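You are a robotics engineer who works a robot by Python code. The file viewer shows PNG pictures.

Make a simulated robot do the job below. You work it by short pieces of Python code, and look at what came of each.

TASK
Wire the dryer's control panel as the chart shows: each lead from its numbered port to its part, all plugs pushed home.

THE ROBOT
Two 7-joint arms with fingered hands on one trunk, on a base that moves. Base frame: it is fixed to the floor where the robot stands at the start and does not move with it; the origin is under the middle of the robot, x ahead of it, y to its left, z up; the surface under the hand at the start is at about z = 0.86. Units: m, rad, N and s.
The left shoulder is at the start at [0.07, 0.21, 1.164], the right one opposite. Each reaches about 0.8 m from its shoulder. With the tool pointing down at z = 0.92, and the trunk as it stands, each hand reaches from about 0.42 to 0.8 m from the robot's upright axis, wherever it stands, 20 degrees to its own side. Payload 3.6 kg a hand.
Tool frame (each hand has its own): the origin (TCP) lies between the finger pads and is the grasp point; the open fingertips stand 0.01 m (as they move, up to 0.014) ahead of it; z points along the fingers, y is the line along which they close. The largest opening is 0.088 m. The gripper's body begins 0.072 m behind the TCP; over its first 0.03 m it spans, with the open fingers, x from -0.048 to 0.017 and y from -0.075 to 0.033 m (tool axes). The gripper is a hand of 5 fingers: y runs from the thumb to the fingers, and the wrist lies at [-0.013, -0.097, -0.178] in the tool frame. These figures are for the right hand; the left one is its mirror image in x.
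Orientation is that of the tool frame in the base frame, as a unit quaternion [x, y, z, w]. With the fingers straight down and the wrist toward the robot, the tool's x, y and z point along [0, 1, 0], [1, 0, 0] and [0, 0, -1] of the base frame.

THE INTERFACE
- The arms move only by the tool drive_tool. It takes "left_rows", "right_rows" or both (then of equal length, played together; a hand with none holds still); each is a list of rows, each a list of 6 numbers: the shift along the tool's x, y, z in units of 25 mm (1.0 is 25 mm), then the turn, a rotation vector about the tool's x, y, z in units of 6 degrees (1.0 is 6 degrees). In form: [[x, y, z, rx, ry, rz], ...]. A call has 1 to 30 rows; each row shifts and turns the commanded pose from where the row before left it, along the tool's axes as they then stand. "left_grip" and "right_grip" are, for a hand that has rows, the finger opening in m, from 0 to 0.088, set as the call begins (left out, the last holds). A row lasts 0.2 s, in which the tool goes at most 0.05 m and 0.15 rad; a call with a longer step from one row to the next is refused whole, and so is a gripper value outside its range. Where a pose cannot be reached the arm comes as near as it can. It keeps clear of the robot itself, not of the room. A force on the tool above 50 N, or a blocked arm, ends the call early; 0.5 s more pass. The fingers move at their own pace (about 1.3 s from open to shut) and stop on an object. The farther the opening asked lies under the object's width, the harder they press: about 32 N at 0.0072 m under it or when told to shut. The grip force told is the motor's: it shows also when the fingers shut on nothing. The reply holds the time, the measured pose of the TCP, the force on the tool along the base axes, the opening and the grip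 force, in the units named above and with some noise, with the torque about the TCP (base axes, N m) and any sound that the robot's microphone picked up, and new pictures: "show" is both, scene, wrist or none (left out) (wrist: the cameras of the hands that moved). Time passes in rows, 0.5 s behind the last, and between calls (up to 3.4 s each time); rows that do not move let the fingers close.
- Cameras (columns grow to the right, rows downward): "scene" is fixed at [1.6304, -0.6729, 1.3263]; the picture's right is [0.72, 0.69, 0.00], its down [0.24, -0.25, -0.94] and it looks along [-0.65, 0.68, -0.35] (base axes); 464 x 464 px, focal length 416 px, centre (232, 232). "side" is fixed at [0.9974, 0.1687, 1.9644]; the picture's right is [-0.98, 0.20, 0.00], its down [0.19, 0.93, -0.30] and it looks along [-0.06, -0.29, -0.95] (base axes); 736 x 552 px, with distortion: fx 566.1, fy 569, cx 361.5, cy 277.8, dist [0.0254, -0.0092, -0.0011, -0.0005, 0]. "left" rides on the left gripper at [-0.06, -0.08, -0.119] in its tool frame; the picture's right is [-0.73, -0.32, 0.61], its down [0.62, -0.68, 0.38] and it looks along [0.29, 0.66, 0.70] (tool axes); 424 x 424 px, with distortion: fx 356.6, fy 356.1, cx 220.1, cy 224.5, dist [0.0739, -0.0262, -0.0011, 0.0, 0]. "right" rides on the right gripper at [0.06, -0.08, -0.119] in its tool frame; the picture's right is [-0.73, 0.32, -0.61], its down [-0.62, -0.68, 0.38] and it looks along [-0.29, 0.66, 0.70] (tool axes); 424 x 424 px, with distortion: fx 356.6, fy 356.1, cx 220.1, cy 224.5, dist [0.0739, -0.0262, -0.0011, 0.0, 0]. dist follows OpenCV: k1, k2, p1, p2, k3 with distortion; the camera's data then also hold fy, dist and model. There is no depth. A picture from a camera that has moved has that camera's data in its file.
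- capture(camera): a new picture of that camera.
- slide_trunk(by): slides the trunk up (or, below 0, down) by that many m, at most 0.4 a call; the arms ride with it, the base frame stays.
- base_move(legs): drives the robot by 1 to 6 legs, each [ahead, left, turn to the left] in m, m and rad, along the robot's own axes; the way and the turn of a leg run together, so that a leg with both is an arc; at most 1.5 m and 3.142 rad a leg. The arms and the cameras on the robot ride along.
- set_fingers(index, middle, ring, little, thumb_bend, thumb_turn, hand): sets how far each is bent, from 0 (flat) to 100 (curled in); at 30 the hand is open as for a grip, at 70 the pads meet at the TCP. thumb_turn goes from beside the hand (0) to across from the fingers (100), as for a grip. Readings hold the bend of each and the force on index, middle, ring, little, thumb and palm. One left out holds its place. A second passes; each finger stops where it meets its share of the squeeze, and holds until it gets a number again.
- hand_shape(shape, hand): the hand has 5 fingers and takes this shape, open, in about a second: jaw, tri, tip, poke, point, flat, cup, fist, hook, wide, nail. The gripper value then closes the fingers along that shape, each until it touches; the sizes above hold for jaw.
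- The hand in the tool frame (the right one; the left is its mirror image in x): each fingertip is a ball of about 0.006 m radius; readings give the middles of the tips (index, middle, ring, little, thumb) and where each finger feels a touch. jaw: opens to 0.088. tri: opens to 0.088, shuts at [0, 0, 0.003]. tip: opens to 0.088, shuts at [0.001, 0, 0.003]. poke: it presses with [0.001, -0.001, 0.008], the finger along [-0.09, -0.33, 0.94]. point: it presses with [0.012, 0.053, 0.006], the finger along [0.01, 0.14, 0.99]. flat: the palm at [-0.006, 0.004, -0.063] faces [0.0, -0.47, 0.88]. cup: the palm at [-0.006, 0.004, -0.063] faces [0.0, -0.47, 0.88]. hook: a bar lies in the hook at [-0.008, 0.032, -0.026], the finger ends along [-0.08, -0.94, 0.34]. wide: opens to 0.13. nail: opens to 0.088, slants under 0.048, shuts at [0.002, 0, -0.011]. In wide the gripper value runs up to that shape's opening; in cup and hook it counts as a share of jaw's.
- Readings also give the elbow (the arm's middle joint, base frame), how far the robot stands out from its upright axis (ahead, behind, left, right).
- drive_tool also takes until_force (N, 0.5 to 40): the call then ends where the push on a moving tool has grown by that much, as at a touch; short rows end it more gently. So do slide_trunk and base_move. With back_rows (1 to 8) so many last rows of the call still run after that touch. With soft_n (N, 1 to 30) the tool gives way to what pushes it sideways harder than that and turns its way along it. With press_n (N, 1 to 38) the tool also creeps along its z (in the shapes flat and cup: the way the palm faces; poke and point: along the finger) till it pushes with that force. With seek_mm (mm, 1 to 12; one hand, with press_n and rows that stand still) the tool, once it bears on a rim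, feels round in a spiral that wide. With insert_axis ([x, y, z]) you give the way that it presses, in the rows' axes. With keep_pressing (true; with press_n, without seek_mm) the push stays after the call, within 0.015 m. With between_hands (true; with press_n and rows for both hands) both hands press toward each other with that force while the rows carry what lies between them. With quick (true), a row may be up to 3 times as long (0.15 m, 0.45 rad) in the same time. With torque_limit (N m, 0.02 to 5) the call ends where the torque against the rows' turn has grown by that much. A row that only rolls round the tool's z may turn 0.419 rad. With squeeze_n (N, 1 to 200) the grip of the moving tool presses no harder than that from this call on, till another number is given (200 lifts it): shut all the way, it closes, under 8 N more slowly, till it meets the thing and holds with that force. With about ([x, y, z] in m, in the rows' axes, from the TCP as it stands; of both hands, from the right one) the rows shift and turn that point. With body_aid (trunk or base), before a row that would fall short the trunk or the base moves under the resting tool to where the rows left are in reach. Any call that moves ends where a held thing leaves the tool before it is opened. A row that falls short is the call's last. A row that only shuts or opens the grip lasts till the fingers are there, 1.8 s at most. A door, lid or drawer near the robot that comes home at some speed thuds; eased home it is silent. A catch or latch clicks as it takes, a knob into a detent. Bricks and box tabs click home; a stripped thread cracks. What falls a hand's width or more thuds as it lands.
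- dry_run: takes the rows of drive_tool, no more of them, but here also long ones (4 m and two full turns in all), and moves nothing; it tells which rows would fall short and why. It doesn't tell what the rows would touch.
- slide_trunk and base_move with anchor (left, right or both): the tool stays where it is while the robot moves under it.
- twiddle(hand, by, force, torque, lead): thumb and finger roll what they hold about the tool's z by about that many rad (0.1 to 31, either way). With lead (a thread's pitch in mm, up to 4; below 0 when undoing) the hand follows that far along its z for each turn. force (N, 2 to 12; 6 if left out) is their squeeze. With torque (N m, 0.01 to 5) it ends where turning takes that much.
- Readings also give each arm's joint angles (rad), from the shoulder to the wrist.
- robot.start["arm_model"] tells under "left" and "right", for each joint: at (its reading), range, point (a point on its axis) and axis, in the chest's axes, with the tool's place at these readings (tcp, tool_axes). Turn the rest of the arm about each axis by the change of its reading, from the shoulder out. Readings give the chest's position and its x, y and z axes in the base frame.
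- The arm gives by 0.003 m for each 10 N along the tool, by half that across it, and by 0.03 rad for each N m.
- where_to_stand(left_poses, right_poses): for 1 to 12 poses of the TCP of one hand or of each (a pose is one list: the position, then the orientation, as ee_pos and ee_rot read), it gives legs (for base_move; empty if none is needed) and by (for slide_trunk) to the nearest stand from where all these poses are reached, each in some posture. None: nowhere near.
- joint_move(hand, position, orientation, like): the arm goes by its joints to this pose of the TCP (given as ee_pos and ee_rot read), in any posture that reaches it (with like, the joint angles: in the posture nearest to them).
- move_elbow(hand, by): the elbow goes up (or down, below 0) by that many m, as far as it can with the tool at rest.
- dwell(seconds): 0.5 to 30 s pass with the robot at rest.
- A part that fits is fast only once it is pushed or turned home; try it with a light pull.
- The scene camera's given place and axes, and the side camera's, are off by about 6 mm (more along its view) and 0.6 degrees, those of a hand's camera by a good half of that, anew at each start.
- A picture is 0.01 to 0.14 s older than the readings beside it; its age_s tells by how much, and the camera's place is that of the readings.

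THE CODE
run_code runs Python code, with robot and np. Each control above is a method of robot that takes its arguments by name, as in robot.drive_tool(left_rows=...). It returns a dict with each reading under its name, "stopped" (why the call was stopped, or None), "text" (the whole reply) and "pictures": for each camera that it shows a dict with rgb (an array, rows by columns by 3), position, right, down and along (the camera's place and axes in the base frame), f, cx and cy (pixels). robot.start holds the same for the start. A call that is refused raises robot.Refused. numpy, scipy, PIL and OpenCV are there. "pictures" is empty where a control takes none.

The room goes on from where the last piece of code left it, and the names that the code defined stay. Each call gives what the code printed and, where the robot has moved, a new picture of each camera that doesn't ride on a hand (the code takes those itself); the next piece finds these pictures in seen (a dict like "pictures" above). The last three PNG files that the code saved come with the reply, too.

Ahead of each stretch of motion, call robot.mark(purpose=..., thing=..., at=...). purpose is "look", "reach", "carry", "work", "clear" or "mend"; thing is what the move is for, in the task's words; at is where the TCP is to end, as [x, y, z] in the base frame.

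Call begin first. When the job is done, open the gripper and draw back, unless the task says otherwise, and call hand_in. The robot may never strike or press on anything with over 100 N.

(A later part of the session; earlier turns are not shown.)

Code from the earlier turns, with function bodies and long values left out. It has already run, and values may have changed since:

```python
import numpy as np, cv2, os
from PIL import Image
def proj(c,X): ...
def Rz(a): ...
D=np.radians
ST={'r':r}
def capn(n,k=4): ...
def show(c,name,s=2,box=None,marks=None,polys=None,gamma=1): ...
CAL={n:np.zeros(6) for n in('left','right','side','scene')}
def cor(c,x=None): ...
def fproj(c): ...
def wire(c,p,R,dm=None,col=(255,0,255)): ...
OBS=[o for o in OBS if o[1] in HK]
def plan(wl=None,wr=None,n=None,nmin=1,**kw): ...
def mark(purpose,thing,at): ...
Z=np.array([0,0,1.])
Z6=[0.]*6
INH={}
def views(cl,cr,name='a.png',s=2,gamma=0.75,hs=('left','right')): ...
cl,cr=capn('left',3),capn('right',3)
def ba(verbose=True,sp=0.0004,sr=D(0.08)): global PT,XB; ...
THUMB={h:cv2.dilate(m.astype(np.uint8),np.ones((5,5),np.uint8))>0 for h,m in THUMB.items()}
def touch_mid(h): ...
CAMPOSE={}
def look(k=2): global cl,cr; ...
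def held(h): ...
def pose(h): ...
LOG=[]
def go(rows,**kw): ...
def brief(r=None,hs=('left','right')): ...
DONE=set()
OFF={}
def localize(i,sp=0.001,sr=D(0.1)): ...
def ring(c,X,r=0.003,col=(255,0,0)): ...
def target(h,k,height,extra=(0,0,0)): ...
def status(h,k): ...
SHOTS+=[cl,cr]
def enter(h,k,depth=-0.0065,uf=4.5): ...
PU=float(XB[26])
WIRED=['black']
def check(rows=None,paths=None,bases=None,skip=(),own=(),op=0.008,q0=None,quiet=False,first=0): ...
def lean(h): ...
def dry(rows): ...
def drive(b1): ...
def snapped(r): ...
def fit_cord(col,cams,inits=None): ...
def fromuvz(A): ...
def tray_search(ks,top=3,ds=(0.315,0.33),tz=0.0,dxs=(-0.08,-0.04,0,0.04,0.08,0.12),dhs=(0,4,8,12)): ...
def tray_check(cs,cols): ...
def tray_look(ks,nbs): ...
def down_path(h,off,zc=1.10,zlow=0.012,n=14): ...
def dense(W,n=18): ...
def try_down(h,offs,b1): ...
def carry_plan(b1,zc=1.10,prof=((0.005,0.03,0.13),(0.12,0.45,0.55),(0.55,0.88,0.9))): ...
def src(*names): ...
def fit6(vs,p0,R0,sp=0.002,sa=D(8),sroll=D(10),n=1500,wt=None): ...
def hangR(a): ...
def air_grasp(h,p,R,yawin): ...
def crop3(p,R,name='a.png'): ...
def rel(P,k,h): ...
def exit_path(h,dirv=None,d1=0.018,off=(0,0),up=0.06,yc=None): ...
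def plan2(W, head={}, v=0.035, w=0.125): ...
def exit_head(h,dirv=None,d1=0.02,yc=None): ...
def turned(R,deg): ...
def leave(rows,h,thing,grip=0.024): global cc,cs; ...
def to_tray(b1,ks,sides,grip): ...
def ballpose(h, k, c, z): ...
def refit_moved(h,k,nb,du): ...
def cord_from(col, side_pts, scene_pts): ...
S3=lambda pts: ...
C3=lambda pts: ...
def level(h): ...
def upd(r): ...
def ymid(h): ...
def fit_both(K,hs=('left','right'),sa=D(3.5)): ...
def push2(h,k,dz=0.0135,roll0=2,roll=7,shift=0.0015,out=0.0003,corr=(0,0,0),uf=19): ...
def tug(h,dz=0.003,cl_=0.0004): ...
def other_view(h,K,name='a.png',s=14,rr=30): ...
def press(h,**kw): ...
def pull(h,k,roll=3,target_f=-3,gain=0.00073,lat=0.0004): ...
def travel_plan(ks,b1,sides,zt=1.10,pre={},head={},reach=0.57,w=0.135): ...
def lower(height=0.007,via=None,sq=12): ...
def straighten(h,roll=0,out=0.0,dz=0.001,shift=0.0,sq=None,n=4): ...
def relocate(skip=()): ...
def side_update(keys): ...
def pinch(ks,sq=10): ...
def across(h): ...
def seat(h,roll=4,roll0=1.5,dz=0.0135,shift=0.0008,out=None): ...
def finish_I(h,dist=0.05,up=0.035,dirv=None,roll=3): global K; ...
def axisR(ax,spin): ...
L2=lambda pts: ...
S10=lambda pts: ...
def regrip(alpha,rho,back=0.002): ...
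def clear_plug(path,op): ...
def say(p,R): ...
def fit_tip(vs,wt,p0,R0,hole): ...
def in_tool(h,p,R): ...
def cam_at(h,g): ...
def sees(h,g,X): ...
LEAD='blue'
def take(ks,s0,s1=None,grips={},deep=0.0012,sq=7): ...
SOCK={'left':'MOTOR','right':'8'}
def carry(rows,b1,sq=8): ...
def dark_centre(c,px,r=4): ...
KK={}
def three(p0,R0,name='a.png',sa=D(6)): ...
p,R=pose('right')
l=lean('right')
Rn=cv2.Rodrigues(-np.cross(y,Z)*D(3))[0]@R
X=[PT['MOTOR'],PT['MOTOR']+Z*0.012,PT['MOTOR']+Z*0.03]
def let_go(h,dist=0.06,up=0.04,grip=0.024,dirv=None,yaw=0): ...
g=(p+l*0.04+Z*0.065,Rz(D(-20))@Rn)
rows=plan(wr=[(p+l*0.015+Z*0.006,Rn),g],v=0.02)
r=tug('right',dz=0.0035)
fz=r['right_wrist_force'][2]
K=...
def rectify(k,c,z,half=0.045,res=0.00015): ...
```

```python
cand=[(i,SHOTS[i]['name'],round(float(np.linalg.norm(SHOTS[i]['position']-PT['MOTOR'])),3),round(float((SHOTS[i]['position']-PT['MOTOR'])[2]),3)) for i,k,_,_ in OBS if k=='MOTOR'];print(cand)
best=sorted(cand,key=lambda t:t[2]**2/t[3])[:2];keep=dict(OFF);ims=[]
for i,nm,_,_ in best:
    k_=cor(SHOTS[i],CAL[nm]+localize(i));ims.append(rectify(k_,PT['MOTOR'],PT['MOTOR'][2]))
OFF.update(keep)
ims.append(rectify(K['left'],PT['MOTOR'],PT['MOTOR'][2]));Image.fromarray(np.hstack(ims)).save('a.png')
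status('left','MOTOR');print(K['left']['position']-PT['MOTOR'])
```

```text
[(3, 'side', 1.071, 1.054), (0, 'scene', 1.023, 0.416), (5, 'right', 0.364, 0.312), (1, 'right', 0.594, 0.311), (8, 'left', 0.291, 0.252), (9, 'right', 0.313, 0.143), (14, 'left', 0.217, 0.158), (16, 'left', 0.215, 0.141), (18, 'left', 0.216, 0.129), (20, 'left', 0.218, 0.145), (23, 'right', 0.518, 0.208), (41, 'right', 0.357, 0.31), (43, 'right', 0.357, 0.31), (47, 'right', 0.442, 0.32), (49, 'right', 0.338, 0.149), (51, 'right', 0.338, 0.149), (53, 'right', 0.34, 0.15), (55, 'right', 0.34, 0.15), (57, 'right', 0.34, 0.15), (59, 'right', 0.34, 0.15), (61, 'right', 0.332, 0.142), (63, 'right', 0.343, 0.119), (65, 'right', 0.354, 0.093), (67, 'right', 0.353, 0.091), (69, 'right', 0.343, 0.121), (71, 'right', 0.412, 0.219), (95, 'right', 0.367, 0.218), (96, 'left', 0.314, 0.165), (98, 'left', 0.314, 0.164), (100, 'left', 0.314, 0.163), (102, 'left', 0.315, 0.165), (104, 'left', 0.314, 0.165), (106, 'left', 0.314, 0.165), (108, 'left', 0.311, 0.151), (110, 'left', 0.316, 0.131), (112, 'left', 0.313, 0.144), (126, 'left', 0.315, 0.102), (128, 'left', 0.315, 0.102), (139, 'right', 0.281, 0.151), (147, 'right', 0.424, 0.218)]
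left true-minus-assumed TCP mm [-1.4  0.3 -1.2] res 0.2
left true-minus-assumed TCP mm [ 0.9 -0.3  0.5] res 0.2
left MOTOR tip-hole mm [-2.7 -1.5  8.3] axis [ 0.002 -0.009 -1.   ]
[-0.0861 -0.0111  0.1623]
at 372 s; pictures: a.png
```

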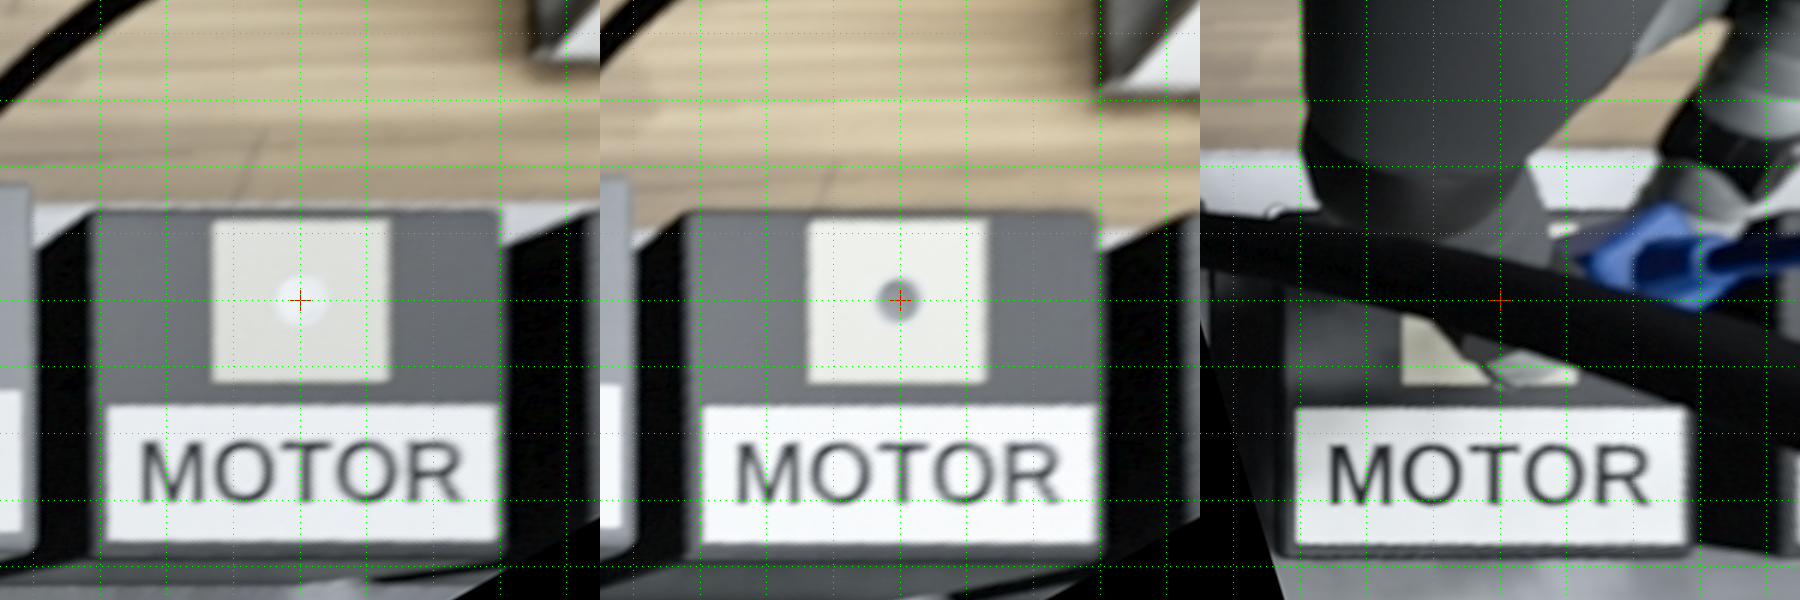

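```python
h='left';OFF[h]=np.array([0.0010,0.0003,0.0010])
kl=dict(cor(cl));kl['position']=kl['position']+OFF[h];K['left']=kl
m=np.zeros((424,424),np.uint8);cv2.fillPoly(m,[np.array([[150,420],[205,318],[243,262],[300,190],[330,210],[262,290],[228,345],[185,424]],np.int32)],1)
ml=(m>0)|THUMB['left']
k_=K['right'];p0,R0=held(h);p0=p0+OFF[h];u,v=np.round(proj(k_,p0+R0[:,0]*0.012)).astype(int)
m=np.ones((424,424),np.uint8);cv2.fillPoly(m,[np.array([[u-12,v-10],[u+9,v-10],[u+9,v-2],[u+15,v],[u+8,v+7],[u+3,v+5],[u-12,v-1]],np.int32)],0);mr=m>0
(p2,R2),sc_=fit6([(kl,ml),(k_,mr)],p0,R0,sp=0.0012,sa=D(2),sroll=D(2),wt=[1,1])
print('tip',(p2+R2[:,0]*0.0203-PT['MOTOR'])*1000,'shift',(p2-p0)*1000,R2[:,0],sc_)
ims=[]
for k,s,rr in((kl,8,45),(k_,18,20)):
    u,v=np.round(proj(k,p2+R2[:,0]*0.004)).astype(int);ims.append(show(k,None,s,(u-rr,v-rr,u+rr,v+rr),gamma=0.5,polys=wire(k,p2,R2)+[ring(k,PT['MOTOR'])]))
Image.fromarray(np.hstack(ims)).save('a.png')
p,R=CAMPOSE[h];print(INH[h]);print(R.T@(p2-OFF[h]-p),R.T@R2)
print('tips in plug frame',[np.round(R2.T@(p+OFF[h]+R@np.array(ST['r']['left_fingertips'][i])-p2)*1000,1) for i in(0,4)])
```

```text
tip [-2.7785 -1.6282  9.2124] shift [-0.6998 -0.1116 -0.1075] [-0.0147 -0.0234 -0.9996] 473.15682388221614
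(array([-0.0005,  0.0012,  0.0052]), array([[ 0.644 ,  0.0067,  0.765 ],
       [ 0.0109, -0.9999, -0.0004],
       [ 0.7649,  0.0086, -0.6441]]))
[-0.0003  0.0005  0.0051] [[ 0.6407 -0.0188  0.7675]
 [-0.0109 -0.9998 -0.0153]
 [ 0.7677  0.0014 -0.6408]]
tips in plug frame [array([-2.8, -9.8,  0.7]), array([-2.2,  9.9,  2.9])]
at 372 s; pictures: a.png
```

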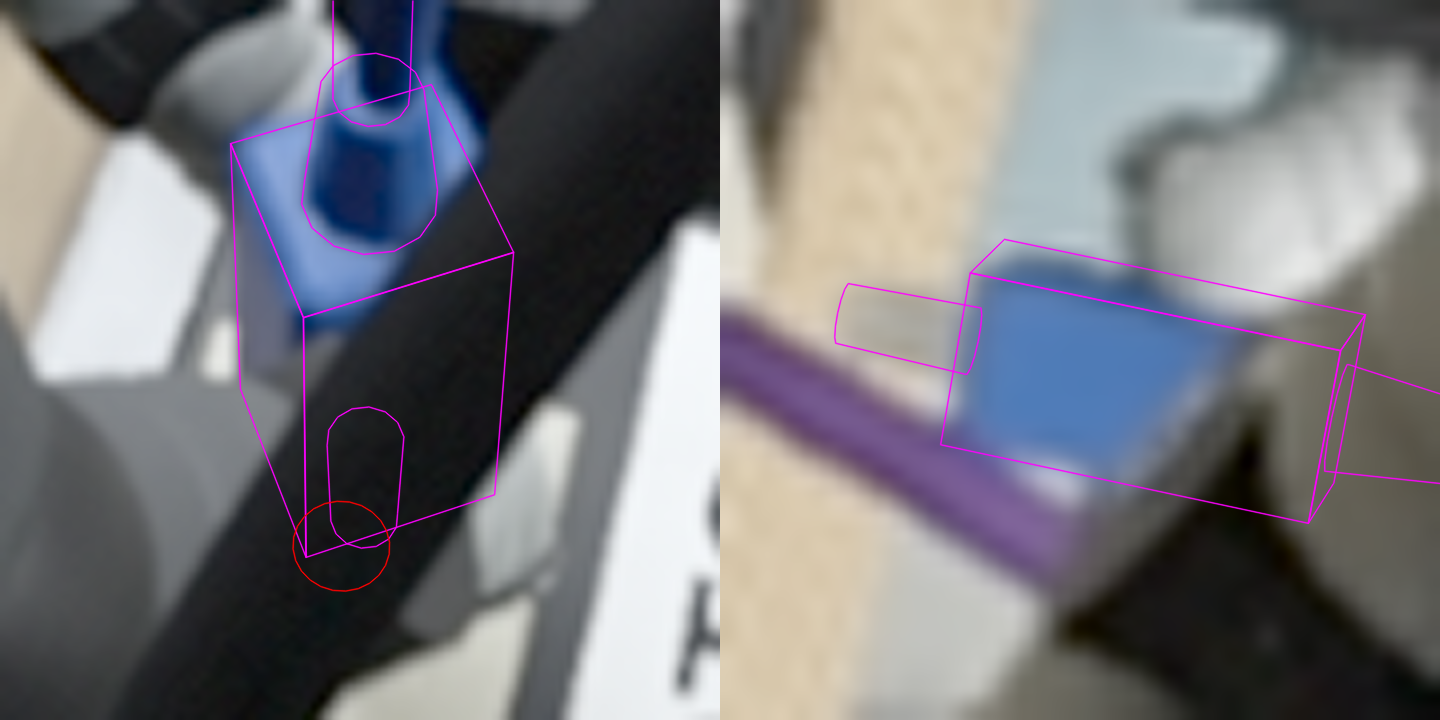

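```python
pn,Rn_=R.T@(p2+Z*0.0006-OFF[h]-p),R.T@R2;po,Ro=INH[h];w=cv2.Rodrigues(Rn_@Ro.T)[0]
INH[h]=((pn+po)/2,cv2.Rodrigues(w*0.5)[0]@Ro);status(h,'MOTOR');OFFL=OFF[h].copy()
k='MOTOR';mark('work','blue lead',target(h,k,-0.009)[0])
r=enter(h,k);print(r['left_fingertips'][0],r['left_fingertips'][4])
look(4);K=relocate([k]);OFF[h]=OFFL.copy();kl=dict(cor(cl));kl['position']=kl['position']+OFF[h];K['left']=kl
p2,R2=held(h);p2=p2+OFF[h]
ims=[]
for k_,s,rr in((kl,8,45),(K['right'],18,20)):
    u,v=np.round(proj(k_,p2+R2[:,0]*0.004)).astype(int);ims.append(show(k_,None,s,(u-rr,v-rr,u+rr,v+rr),gamma=0.5,polys=wire(k_,p2,R2)+[ring(k_,PT['MOTOR'])]))
Image.fromarray(np.hstack(ims)).save('a.png')
```

```text
left MOTOR tip-hole mm [-2.3 -1.4  9.6] axis [-0.006 -0.016 -1.   ]
t 374.9 stopped: stopped in row 8 (left hand): the force on the tool changed by as much as was asked; the commanded pose now lies on the row's line, as far along as the tool got | base [ 0.79  -0.605  0.973] 0.004
  left F [0.7, -0.9, 1.7] T [-0.01, -0.03, -0.01] open 0.0073 grip 7.5 ff [7.5, 0.0, 0.0, 0.0, 6.6, 0.0] q [ 1.28  0.9  -1.46  1.3   2.26 -0.85 -0.21]
   > left_touch: [[-0.0011, 0.0053, 0.0034], -, -, -, [-0.0005, -0.0068, 0.0013]]
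   > stopped in row 8 (left hand): the force on the tool changed by as much as was asked; the commanded pose now lies on the row's line, as far along as the tool got
left MOTOR tip-hole mm [ 3.4 -1.4 -4.2] axis [ 0.002 -0.005 -1.   ]
[-0.0014, 0.0079, 0.0031] [-0.0012, -0.008, 0.0021]
172 left 
173 right 6:[ 0.4 -0.5] q0.85; 9:[ 0.7 -1.2] q0.92; DOOR:[ 0.3 -0.4] q0.70
left no holes seen
right true-minus-assumed TCP mm [ 0.5 -0.2 -0. ] res 0.1
at 375 s; pictures: scene, side, a.png
```

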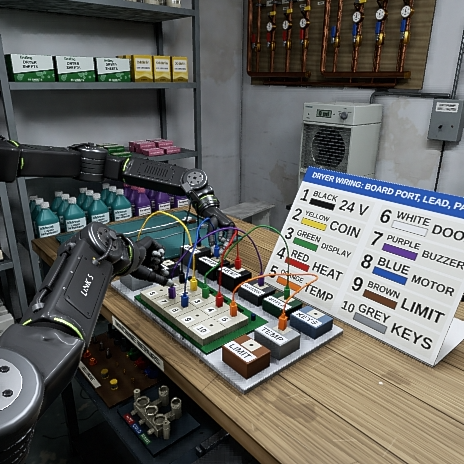

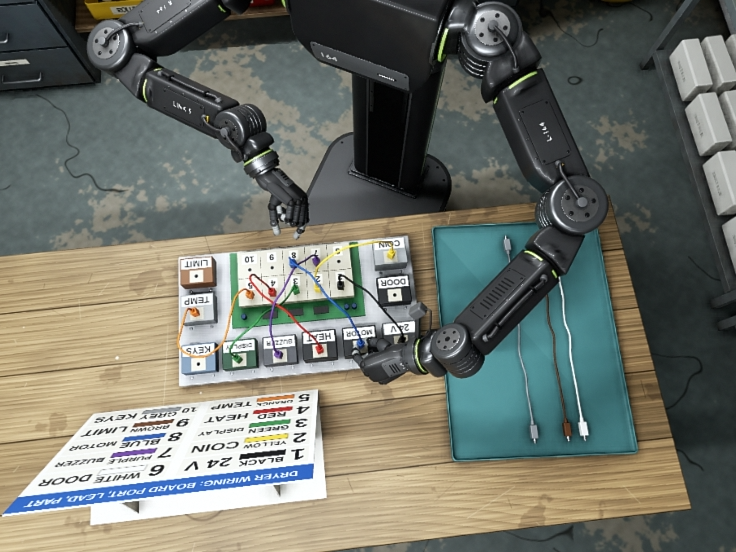

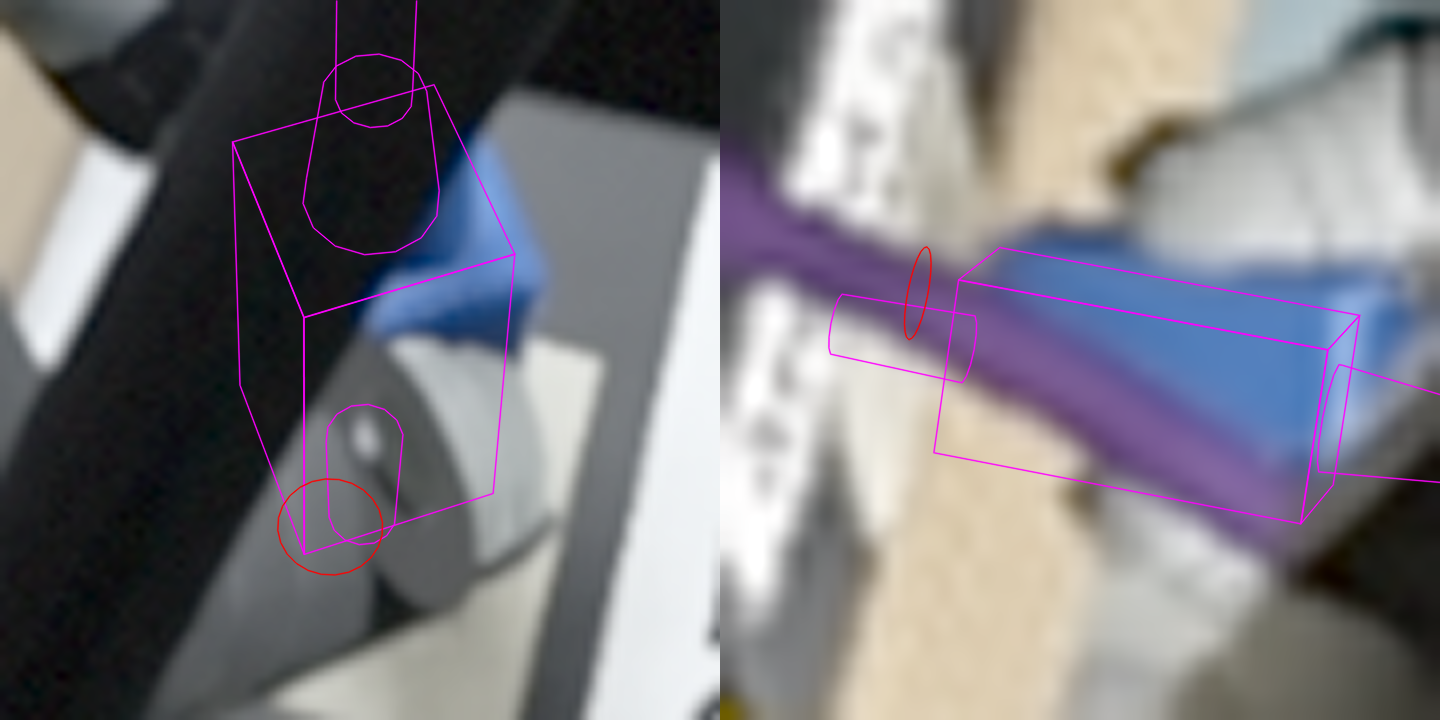

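```python
print(ST['r']['text'][:900]);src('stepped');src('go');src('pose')
Image.fromarray(np.hstack([show(kl,None,2,(0,0,424,424),gamma=0.6),cv2.resize(rectify(kl,PT['MOTOR'],PT['MOTOR'][2]),(848,848))])).save('b.png')
cs=capn('side',8);cc=capn('scene',8);KK['side']['rgb']=cs['rgb'];KK['scene']['rgb']=cc['rgb']
ims=[]
for k_,s,rr in((K['right'],16,20),(KK['side'],16,20),(KK['scene'],16,20)):
    u,v=np.round(proj(k_,p2+R2[:,0]*0.004)).astype(int);ims.append(show(k_,None,s,(u-rr,v-rr,u+rr,v+rr),gamma=0.6,polys=[ring(k_,PT['MOTOR'])]))
Image.fromarray(np.hstack(ims)).save('a.png')
```

```text
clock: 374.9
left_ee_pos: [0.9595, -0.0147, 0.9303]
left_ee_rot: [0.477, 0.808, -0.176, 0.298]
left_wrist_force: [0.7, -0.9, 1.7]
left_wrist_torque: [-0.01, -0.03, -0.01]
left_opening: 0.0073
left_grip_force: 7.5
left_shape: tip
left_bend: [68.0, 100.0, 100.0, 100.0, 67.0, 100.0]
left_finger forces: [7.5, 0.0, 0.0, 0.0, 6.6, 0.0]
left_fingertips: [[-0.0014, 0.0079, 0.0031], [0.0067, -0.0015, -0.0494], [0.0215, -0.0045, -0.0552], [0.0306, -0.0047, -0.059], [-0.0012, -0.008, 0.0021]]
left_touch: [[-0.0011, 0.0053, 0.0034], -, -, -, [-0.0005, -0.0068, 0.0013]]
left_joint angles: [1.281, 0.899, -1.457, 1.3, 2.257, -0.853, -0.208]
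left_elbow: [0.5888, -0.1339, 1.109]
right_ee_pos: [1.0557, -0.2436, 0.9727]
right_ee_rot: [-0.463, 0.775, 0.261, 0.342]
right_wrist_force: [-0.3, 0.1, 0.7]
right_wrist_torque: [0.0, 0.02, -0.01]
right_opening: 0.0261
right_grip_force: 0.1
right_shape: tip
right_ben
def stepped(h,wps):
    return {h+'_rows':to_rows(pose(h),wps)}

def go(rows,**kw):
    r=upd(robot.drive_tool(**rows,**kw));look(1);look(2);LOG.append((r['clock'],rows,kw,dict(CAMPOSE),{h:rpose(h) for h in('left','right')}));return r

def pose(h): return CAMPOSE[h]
at 375 s; pictures: b.png, a.png
```

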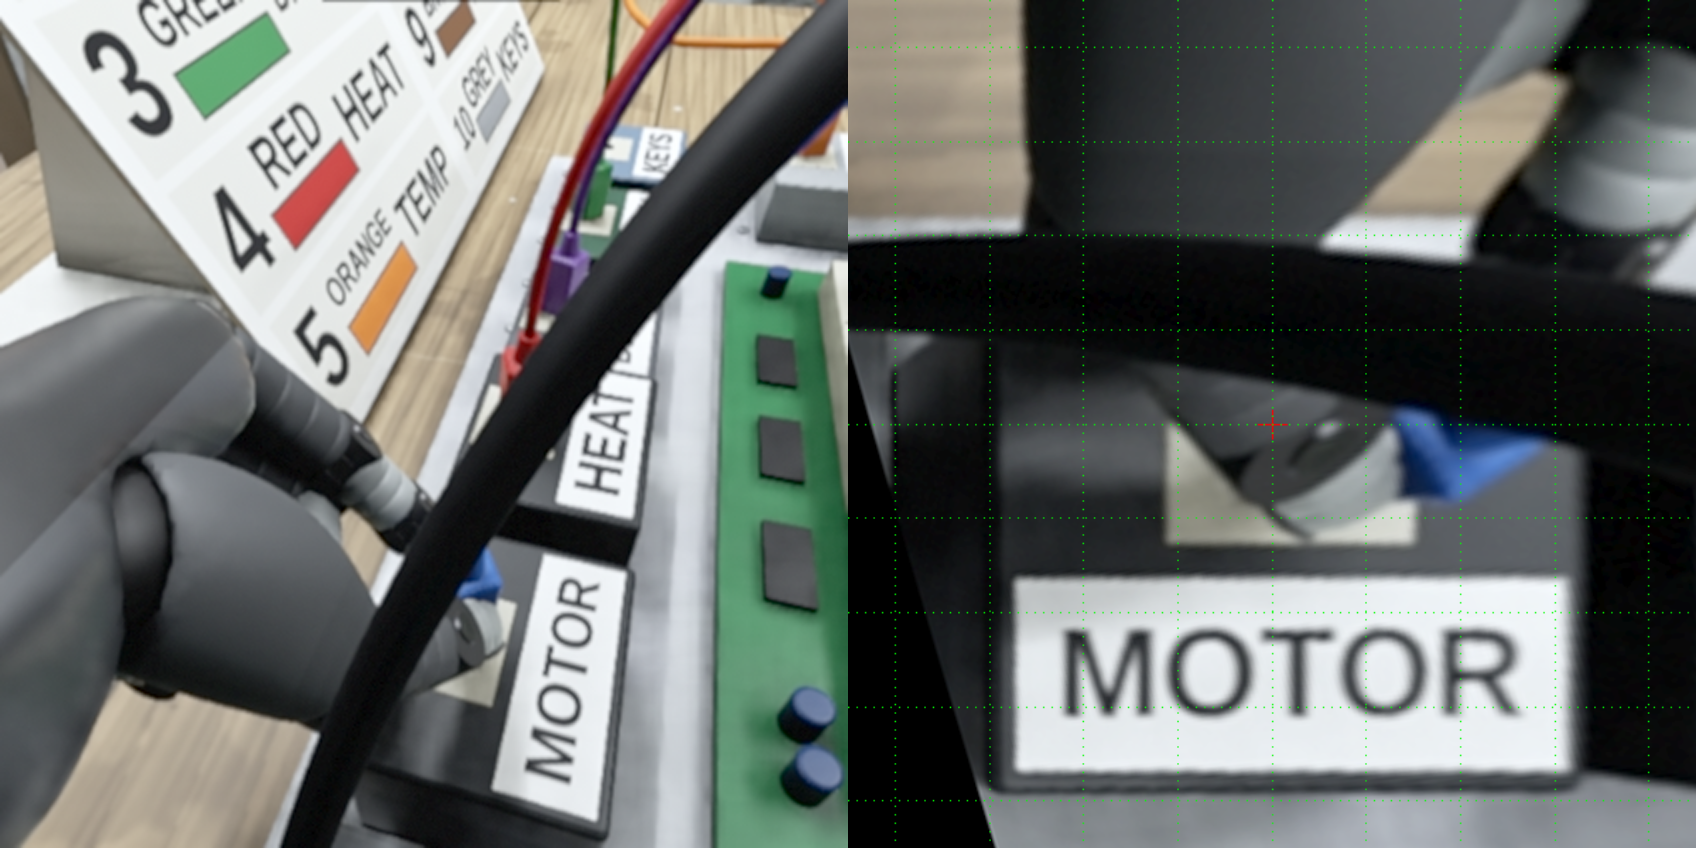

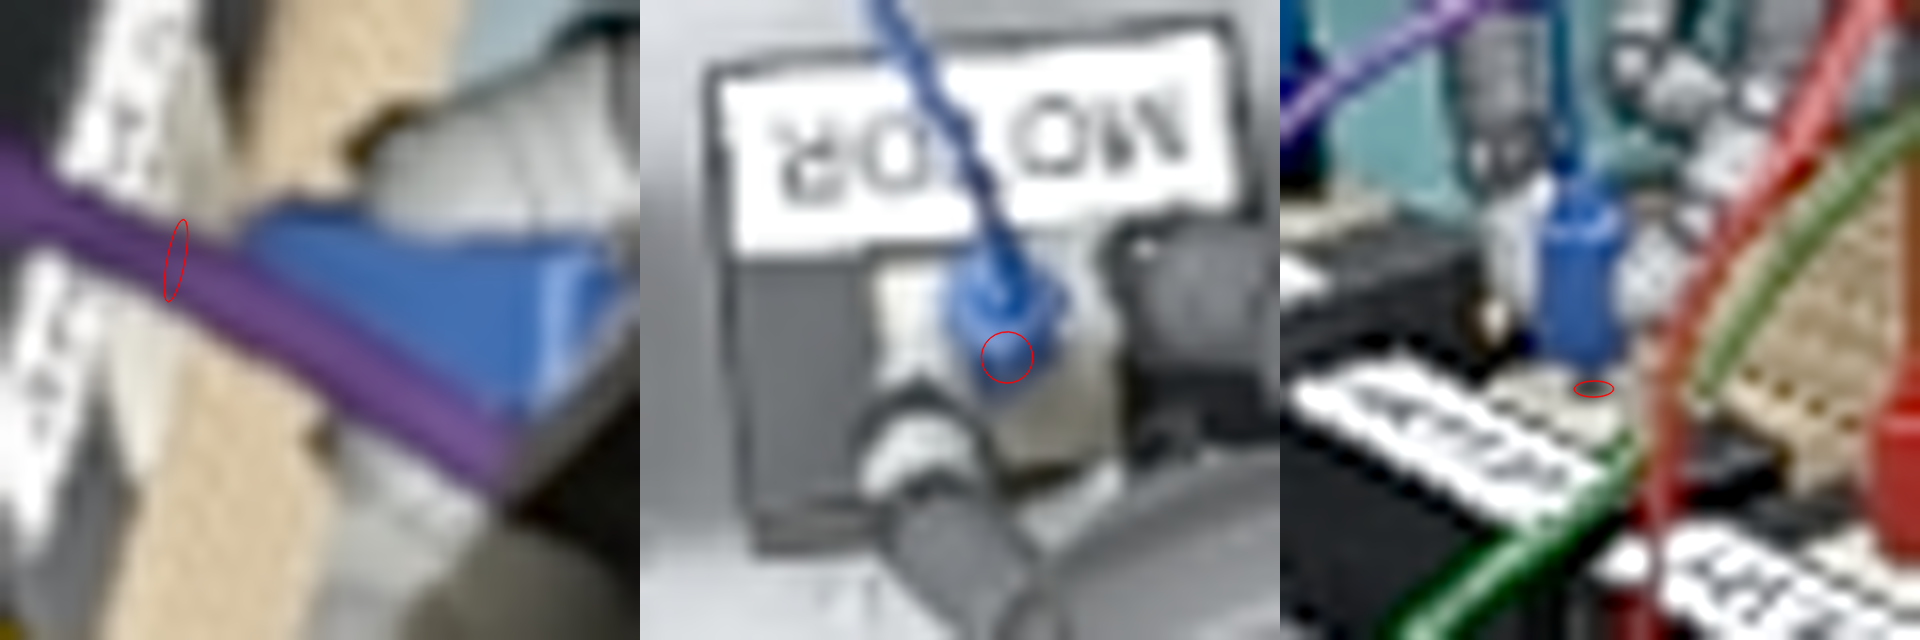

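```python
OFF[h]=np.array([-0.001,0.0007,0.001]);SQ=18
r=push2(h,'MOTOR',dz=0.0127,roll0=2,roll=4.5,shift=0.001,corr=np.array([-0.0008,-0.0011,0])*0.7,out=0.0003);print(snapped(r))
def fixed_look(k,extra=None,rr=20,s=16,name='a.png'):
    global cs,cc,K
    cs=capn('side',6);cc=capn('scene',6);KK['side']['rgb']=cs['rgb'];KK['scene']['rgb']=cc['rgb'];ims=[]
    for k_ in ([extra] if extra is not None else [])+[KK['side'],KK['scene']]:
        u,v=np.round(proj(k_,PT[k]+Z*0.012)).astype(int);ims.append(show(k_,None,s,(u-rr,v-rr,u+rr,v+rr),gamma=0.6,polys=[ring(k_,PT[k])]))
    Image.fromarray(np.hstack(ims)).save(name)
look(4);K=relocate(['MOTOR']);fixed_look('MOTOR',K['right'])
```

```text
t 377.9 stopped: None | base [ 0.791 -0.607  0.973] 0.004
  left F [2.1, 2.4, 12.8] T [-0.03, 0.0, 0.02] open 0.0063 grip 17.8 ff [20.3, 0.1, 0.0, 0.1, 16.3, 0.1] q [ 1.18  0.93 -1.38  1.33  2.31 -0.77 -0.35]
   > left_touch: [[-0.001, 0.0064, 0.0033], -, -, -, [-0.0017, -0.0069, 0.0024]]
   > heard: snap
tips [-0.0013, 0.0089, 0.0032] [-0.0027, -0.0063, 0.0021] y -0.3 l 3.8 z 10.5 roll 6.8 pitch 40.4
True
174 left 
175 right 6:[0.6 0.2] q0.85; 9:[1.  0.1] q0.92; DOOR:[0.3 0. ] q0.67
left no holes seen
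right true-minus-assumed TCP mm [ 0.1 -0.2 -0.4] res 0.1
at 378 s; pictures: scene, side, a.png
```

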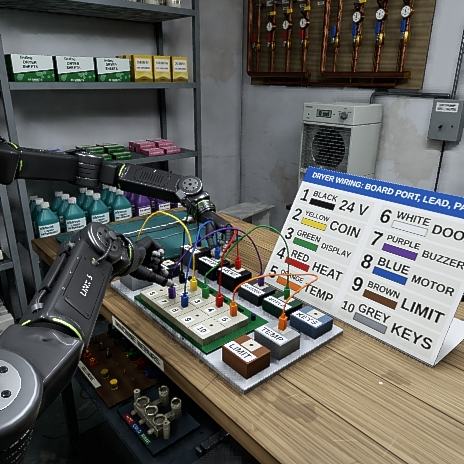

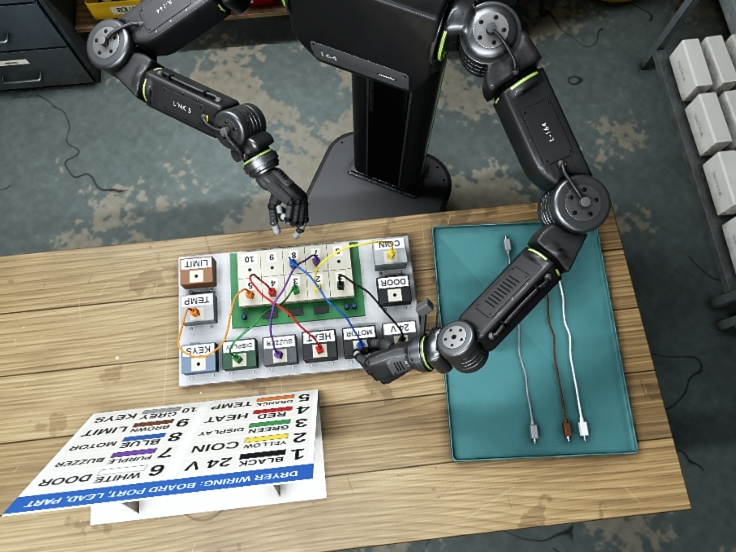

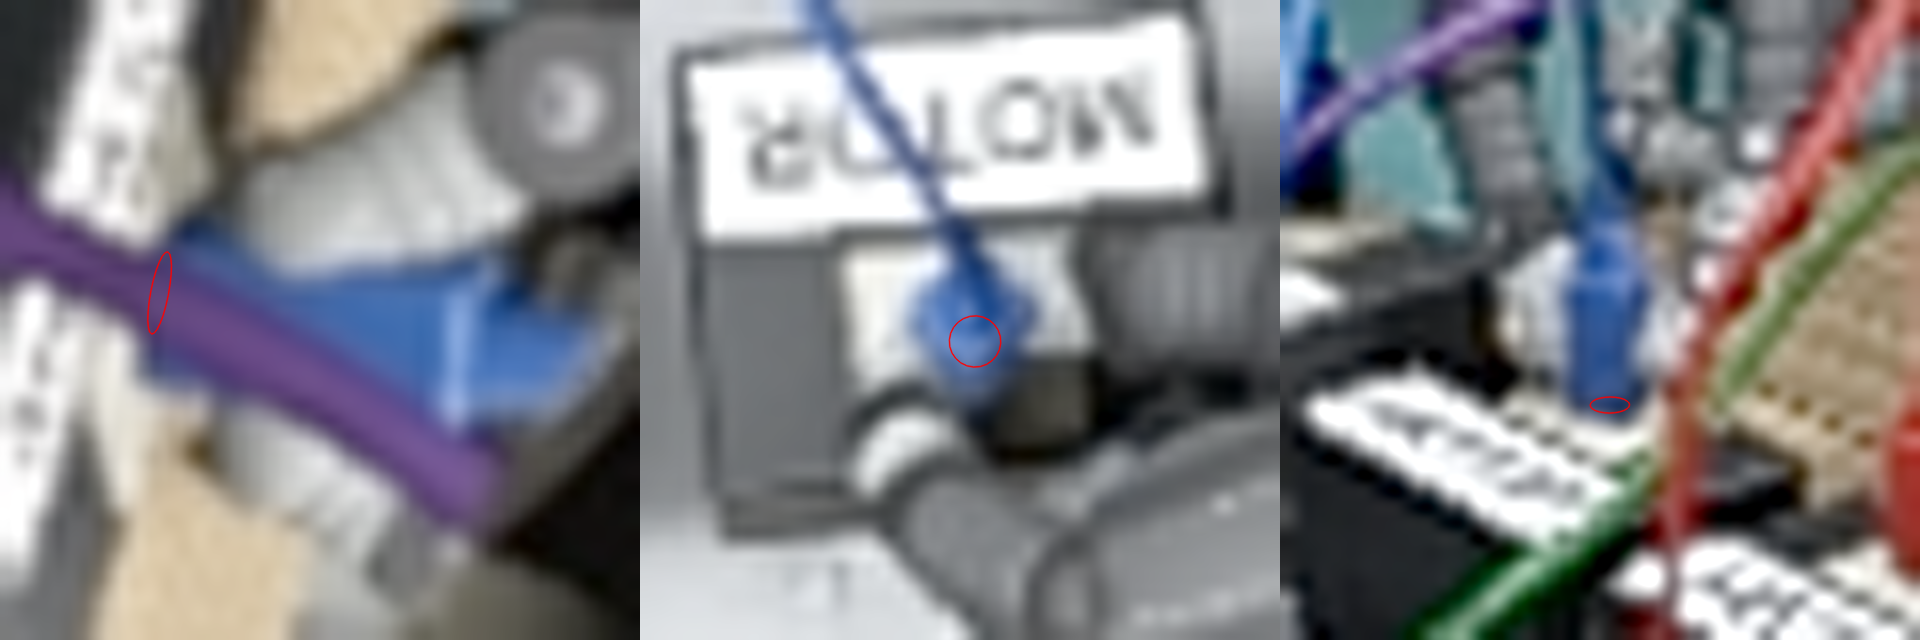

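```python
print(ST['r']['clock'],ST['r']['left_wrist_force'],WIRED,LEAD,SOCK,list(INH))
print(LOG[-1][0])
```

```text
377.9 [2.1, 2.4, 12.8] ['black', 'orange', 'green', 'red', 'yellow', 'purple'] blue {'left': 'MOTOR', 'right': '8'} ['left']
377.9
at 378 s; pictures: none, as the robot has not moved
```

```python
h='left';mark('work','blue lead',pose(h)[0]+Z*0.004)
fz=pull('left','MOTOR',roll=4,gain=0.00062);print(fz)
if fz>-1.8: r=tug('left',dz=0.0025);fz=r['left_wrist_force'][2]
look(4);K=relocate(['MOTOR']);fixed_look('MOTOR',K['right'],name='b.png');print(fz)
```

```text
t 379.6 stopped: None | base [ 0.792 -0.606  0.973] 0.003
  left F [1.4, -1.3, -0.4] T [-0.02, 0.03, 0.05] open 0.0053 grip 18.1 ff [11.5, 0.1, 0.0, 0.1, 11.1, 0.0] q [ 1.24  0.91 -1.42  1.32  2.26 -0.82 -0.25]
   > left_touch: [[-0.0006, 0.0047, 0.0022], -, -, -, [0.0016, -0.0062, 0.0021]]
tips [-0.0026, 0.0079, 0.0025] [0.0021, -0.0081, 0.0027] y -0.3 l 3.1 z 14.2 roll 2.5 pitch 40.4
176 left 
177 right 6:[-0.5  1.1] q0.85; 9:[-1.6  2.4] q0.92; DOOR:[0.  0.9] q0.68
left no holes seen
right true-minus-assumed TCP mm [-1.1  0.6 -0.1] res 0.2
lean to index -5.3 deg, toward wrist 1.1 deg, depth 7.0 mm, spin -5, score 549
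-0.4
t 380.4 stopped: None | base [ 0.792 -0.605  0.973] 0.003
  left F [1.9, -1.1, -5.4] T [0.02, -0.02, -0.01] open 0.0051 grip 17.4 ff [15.7, 0.0, 0.1, 0.1, 15.7, 0.0] q [ 1.24  0.91 -1.42  1.32  2.26 -0.83 -0.24]
   > left_touch: [[0.0002, 0.0043, 0.003], -, -, -, [0.0032, -0.007, 0.002]]
178 left 
179 right 6:[-0.4  1.1] q0.86; 9:[-1.5  2.3] q0.92; DOOR:[-0.   0.8] q0.73
left no holes seen
right true-minus-assumed TCP mm [-1.1  0.5 -0.1] res 0.2
-5.4
at 380 s; pictures: scene, side, a.png, b.png
```

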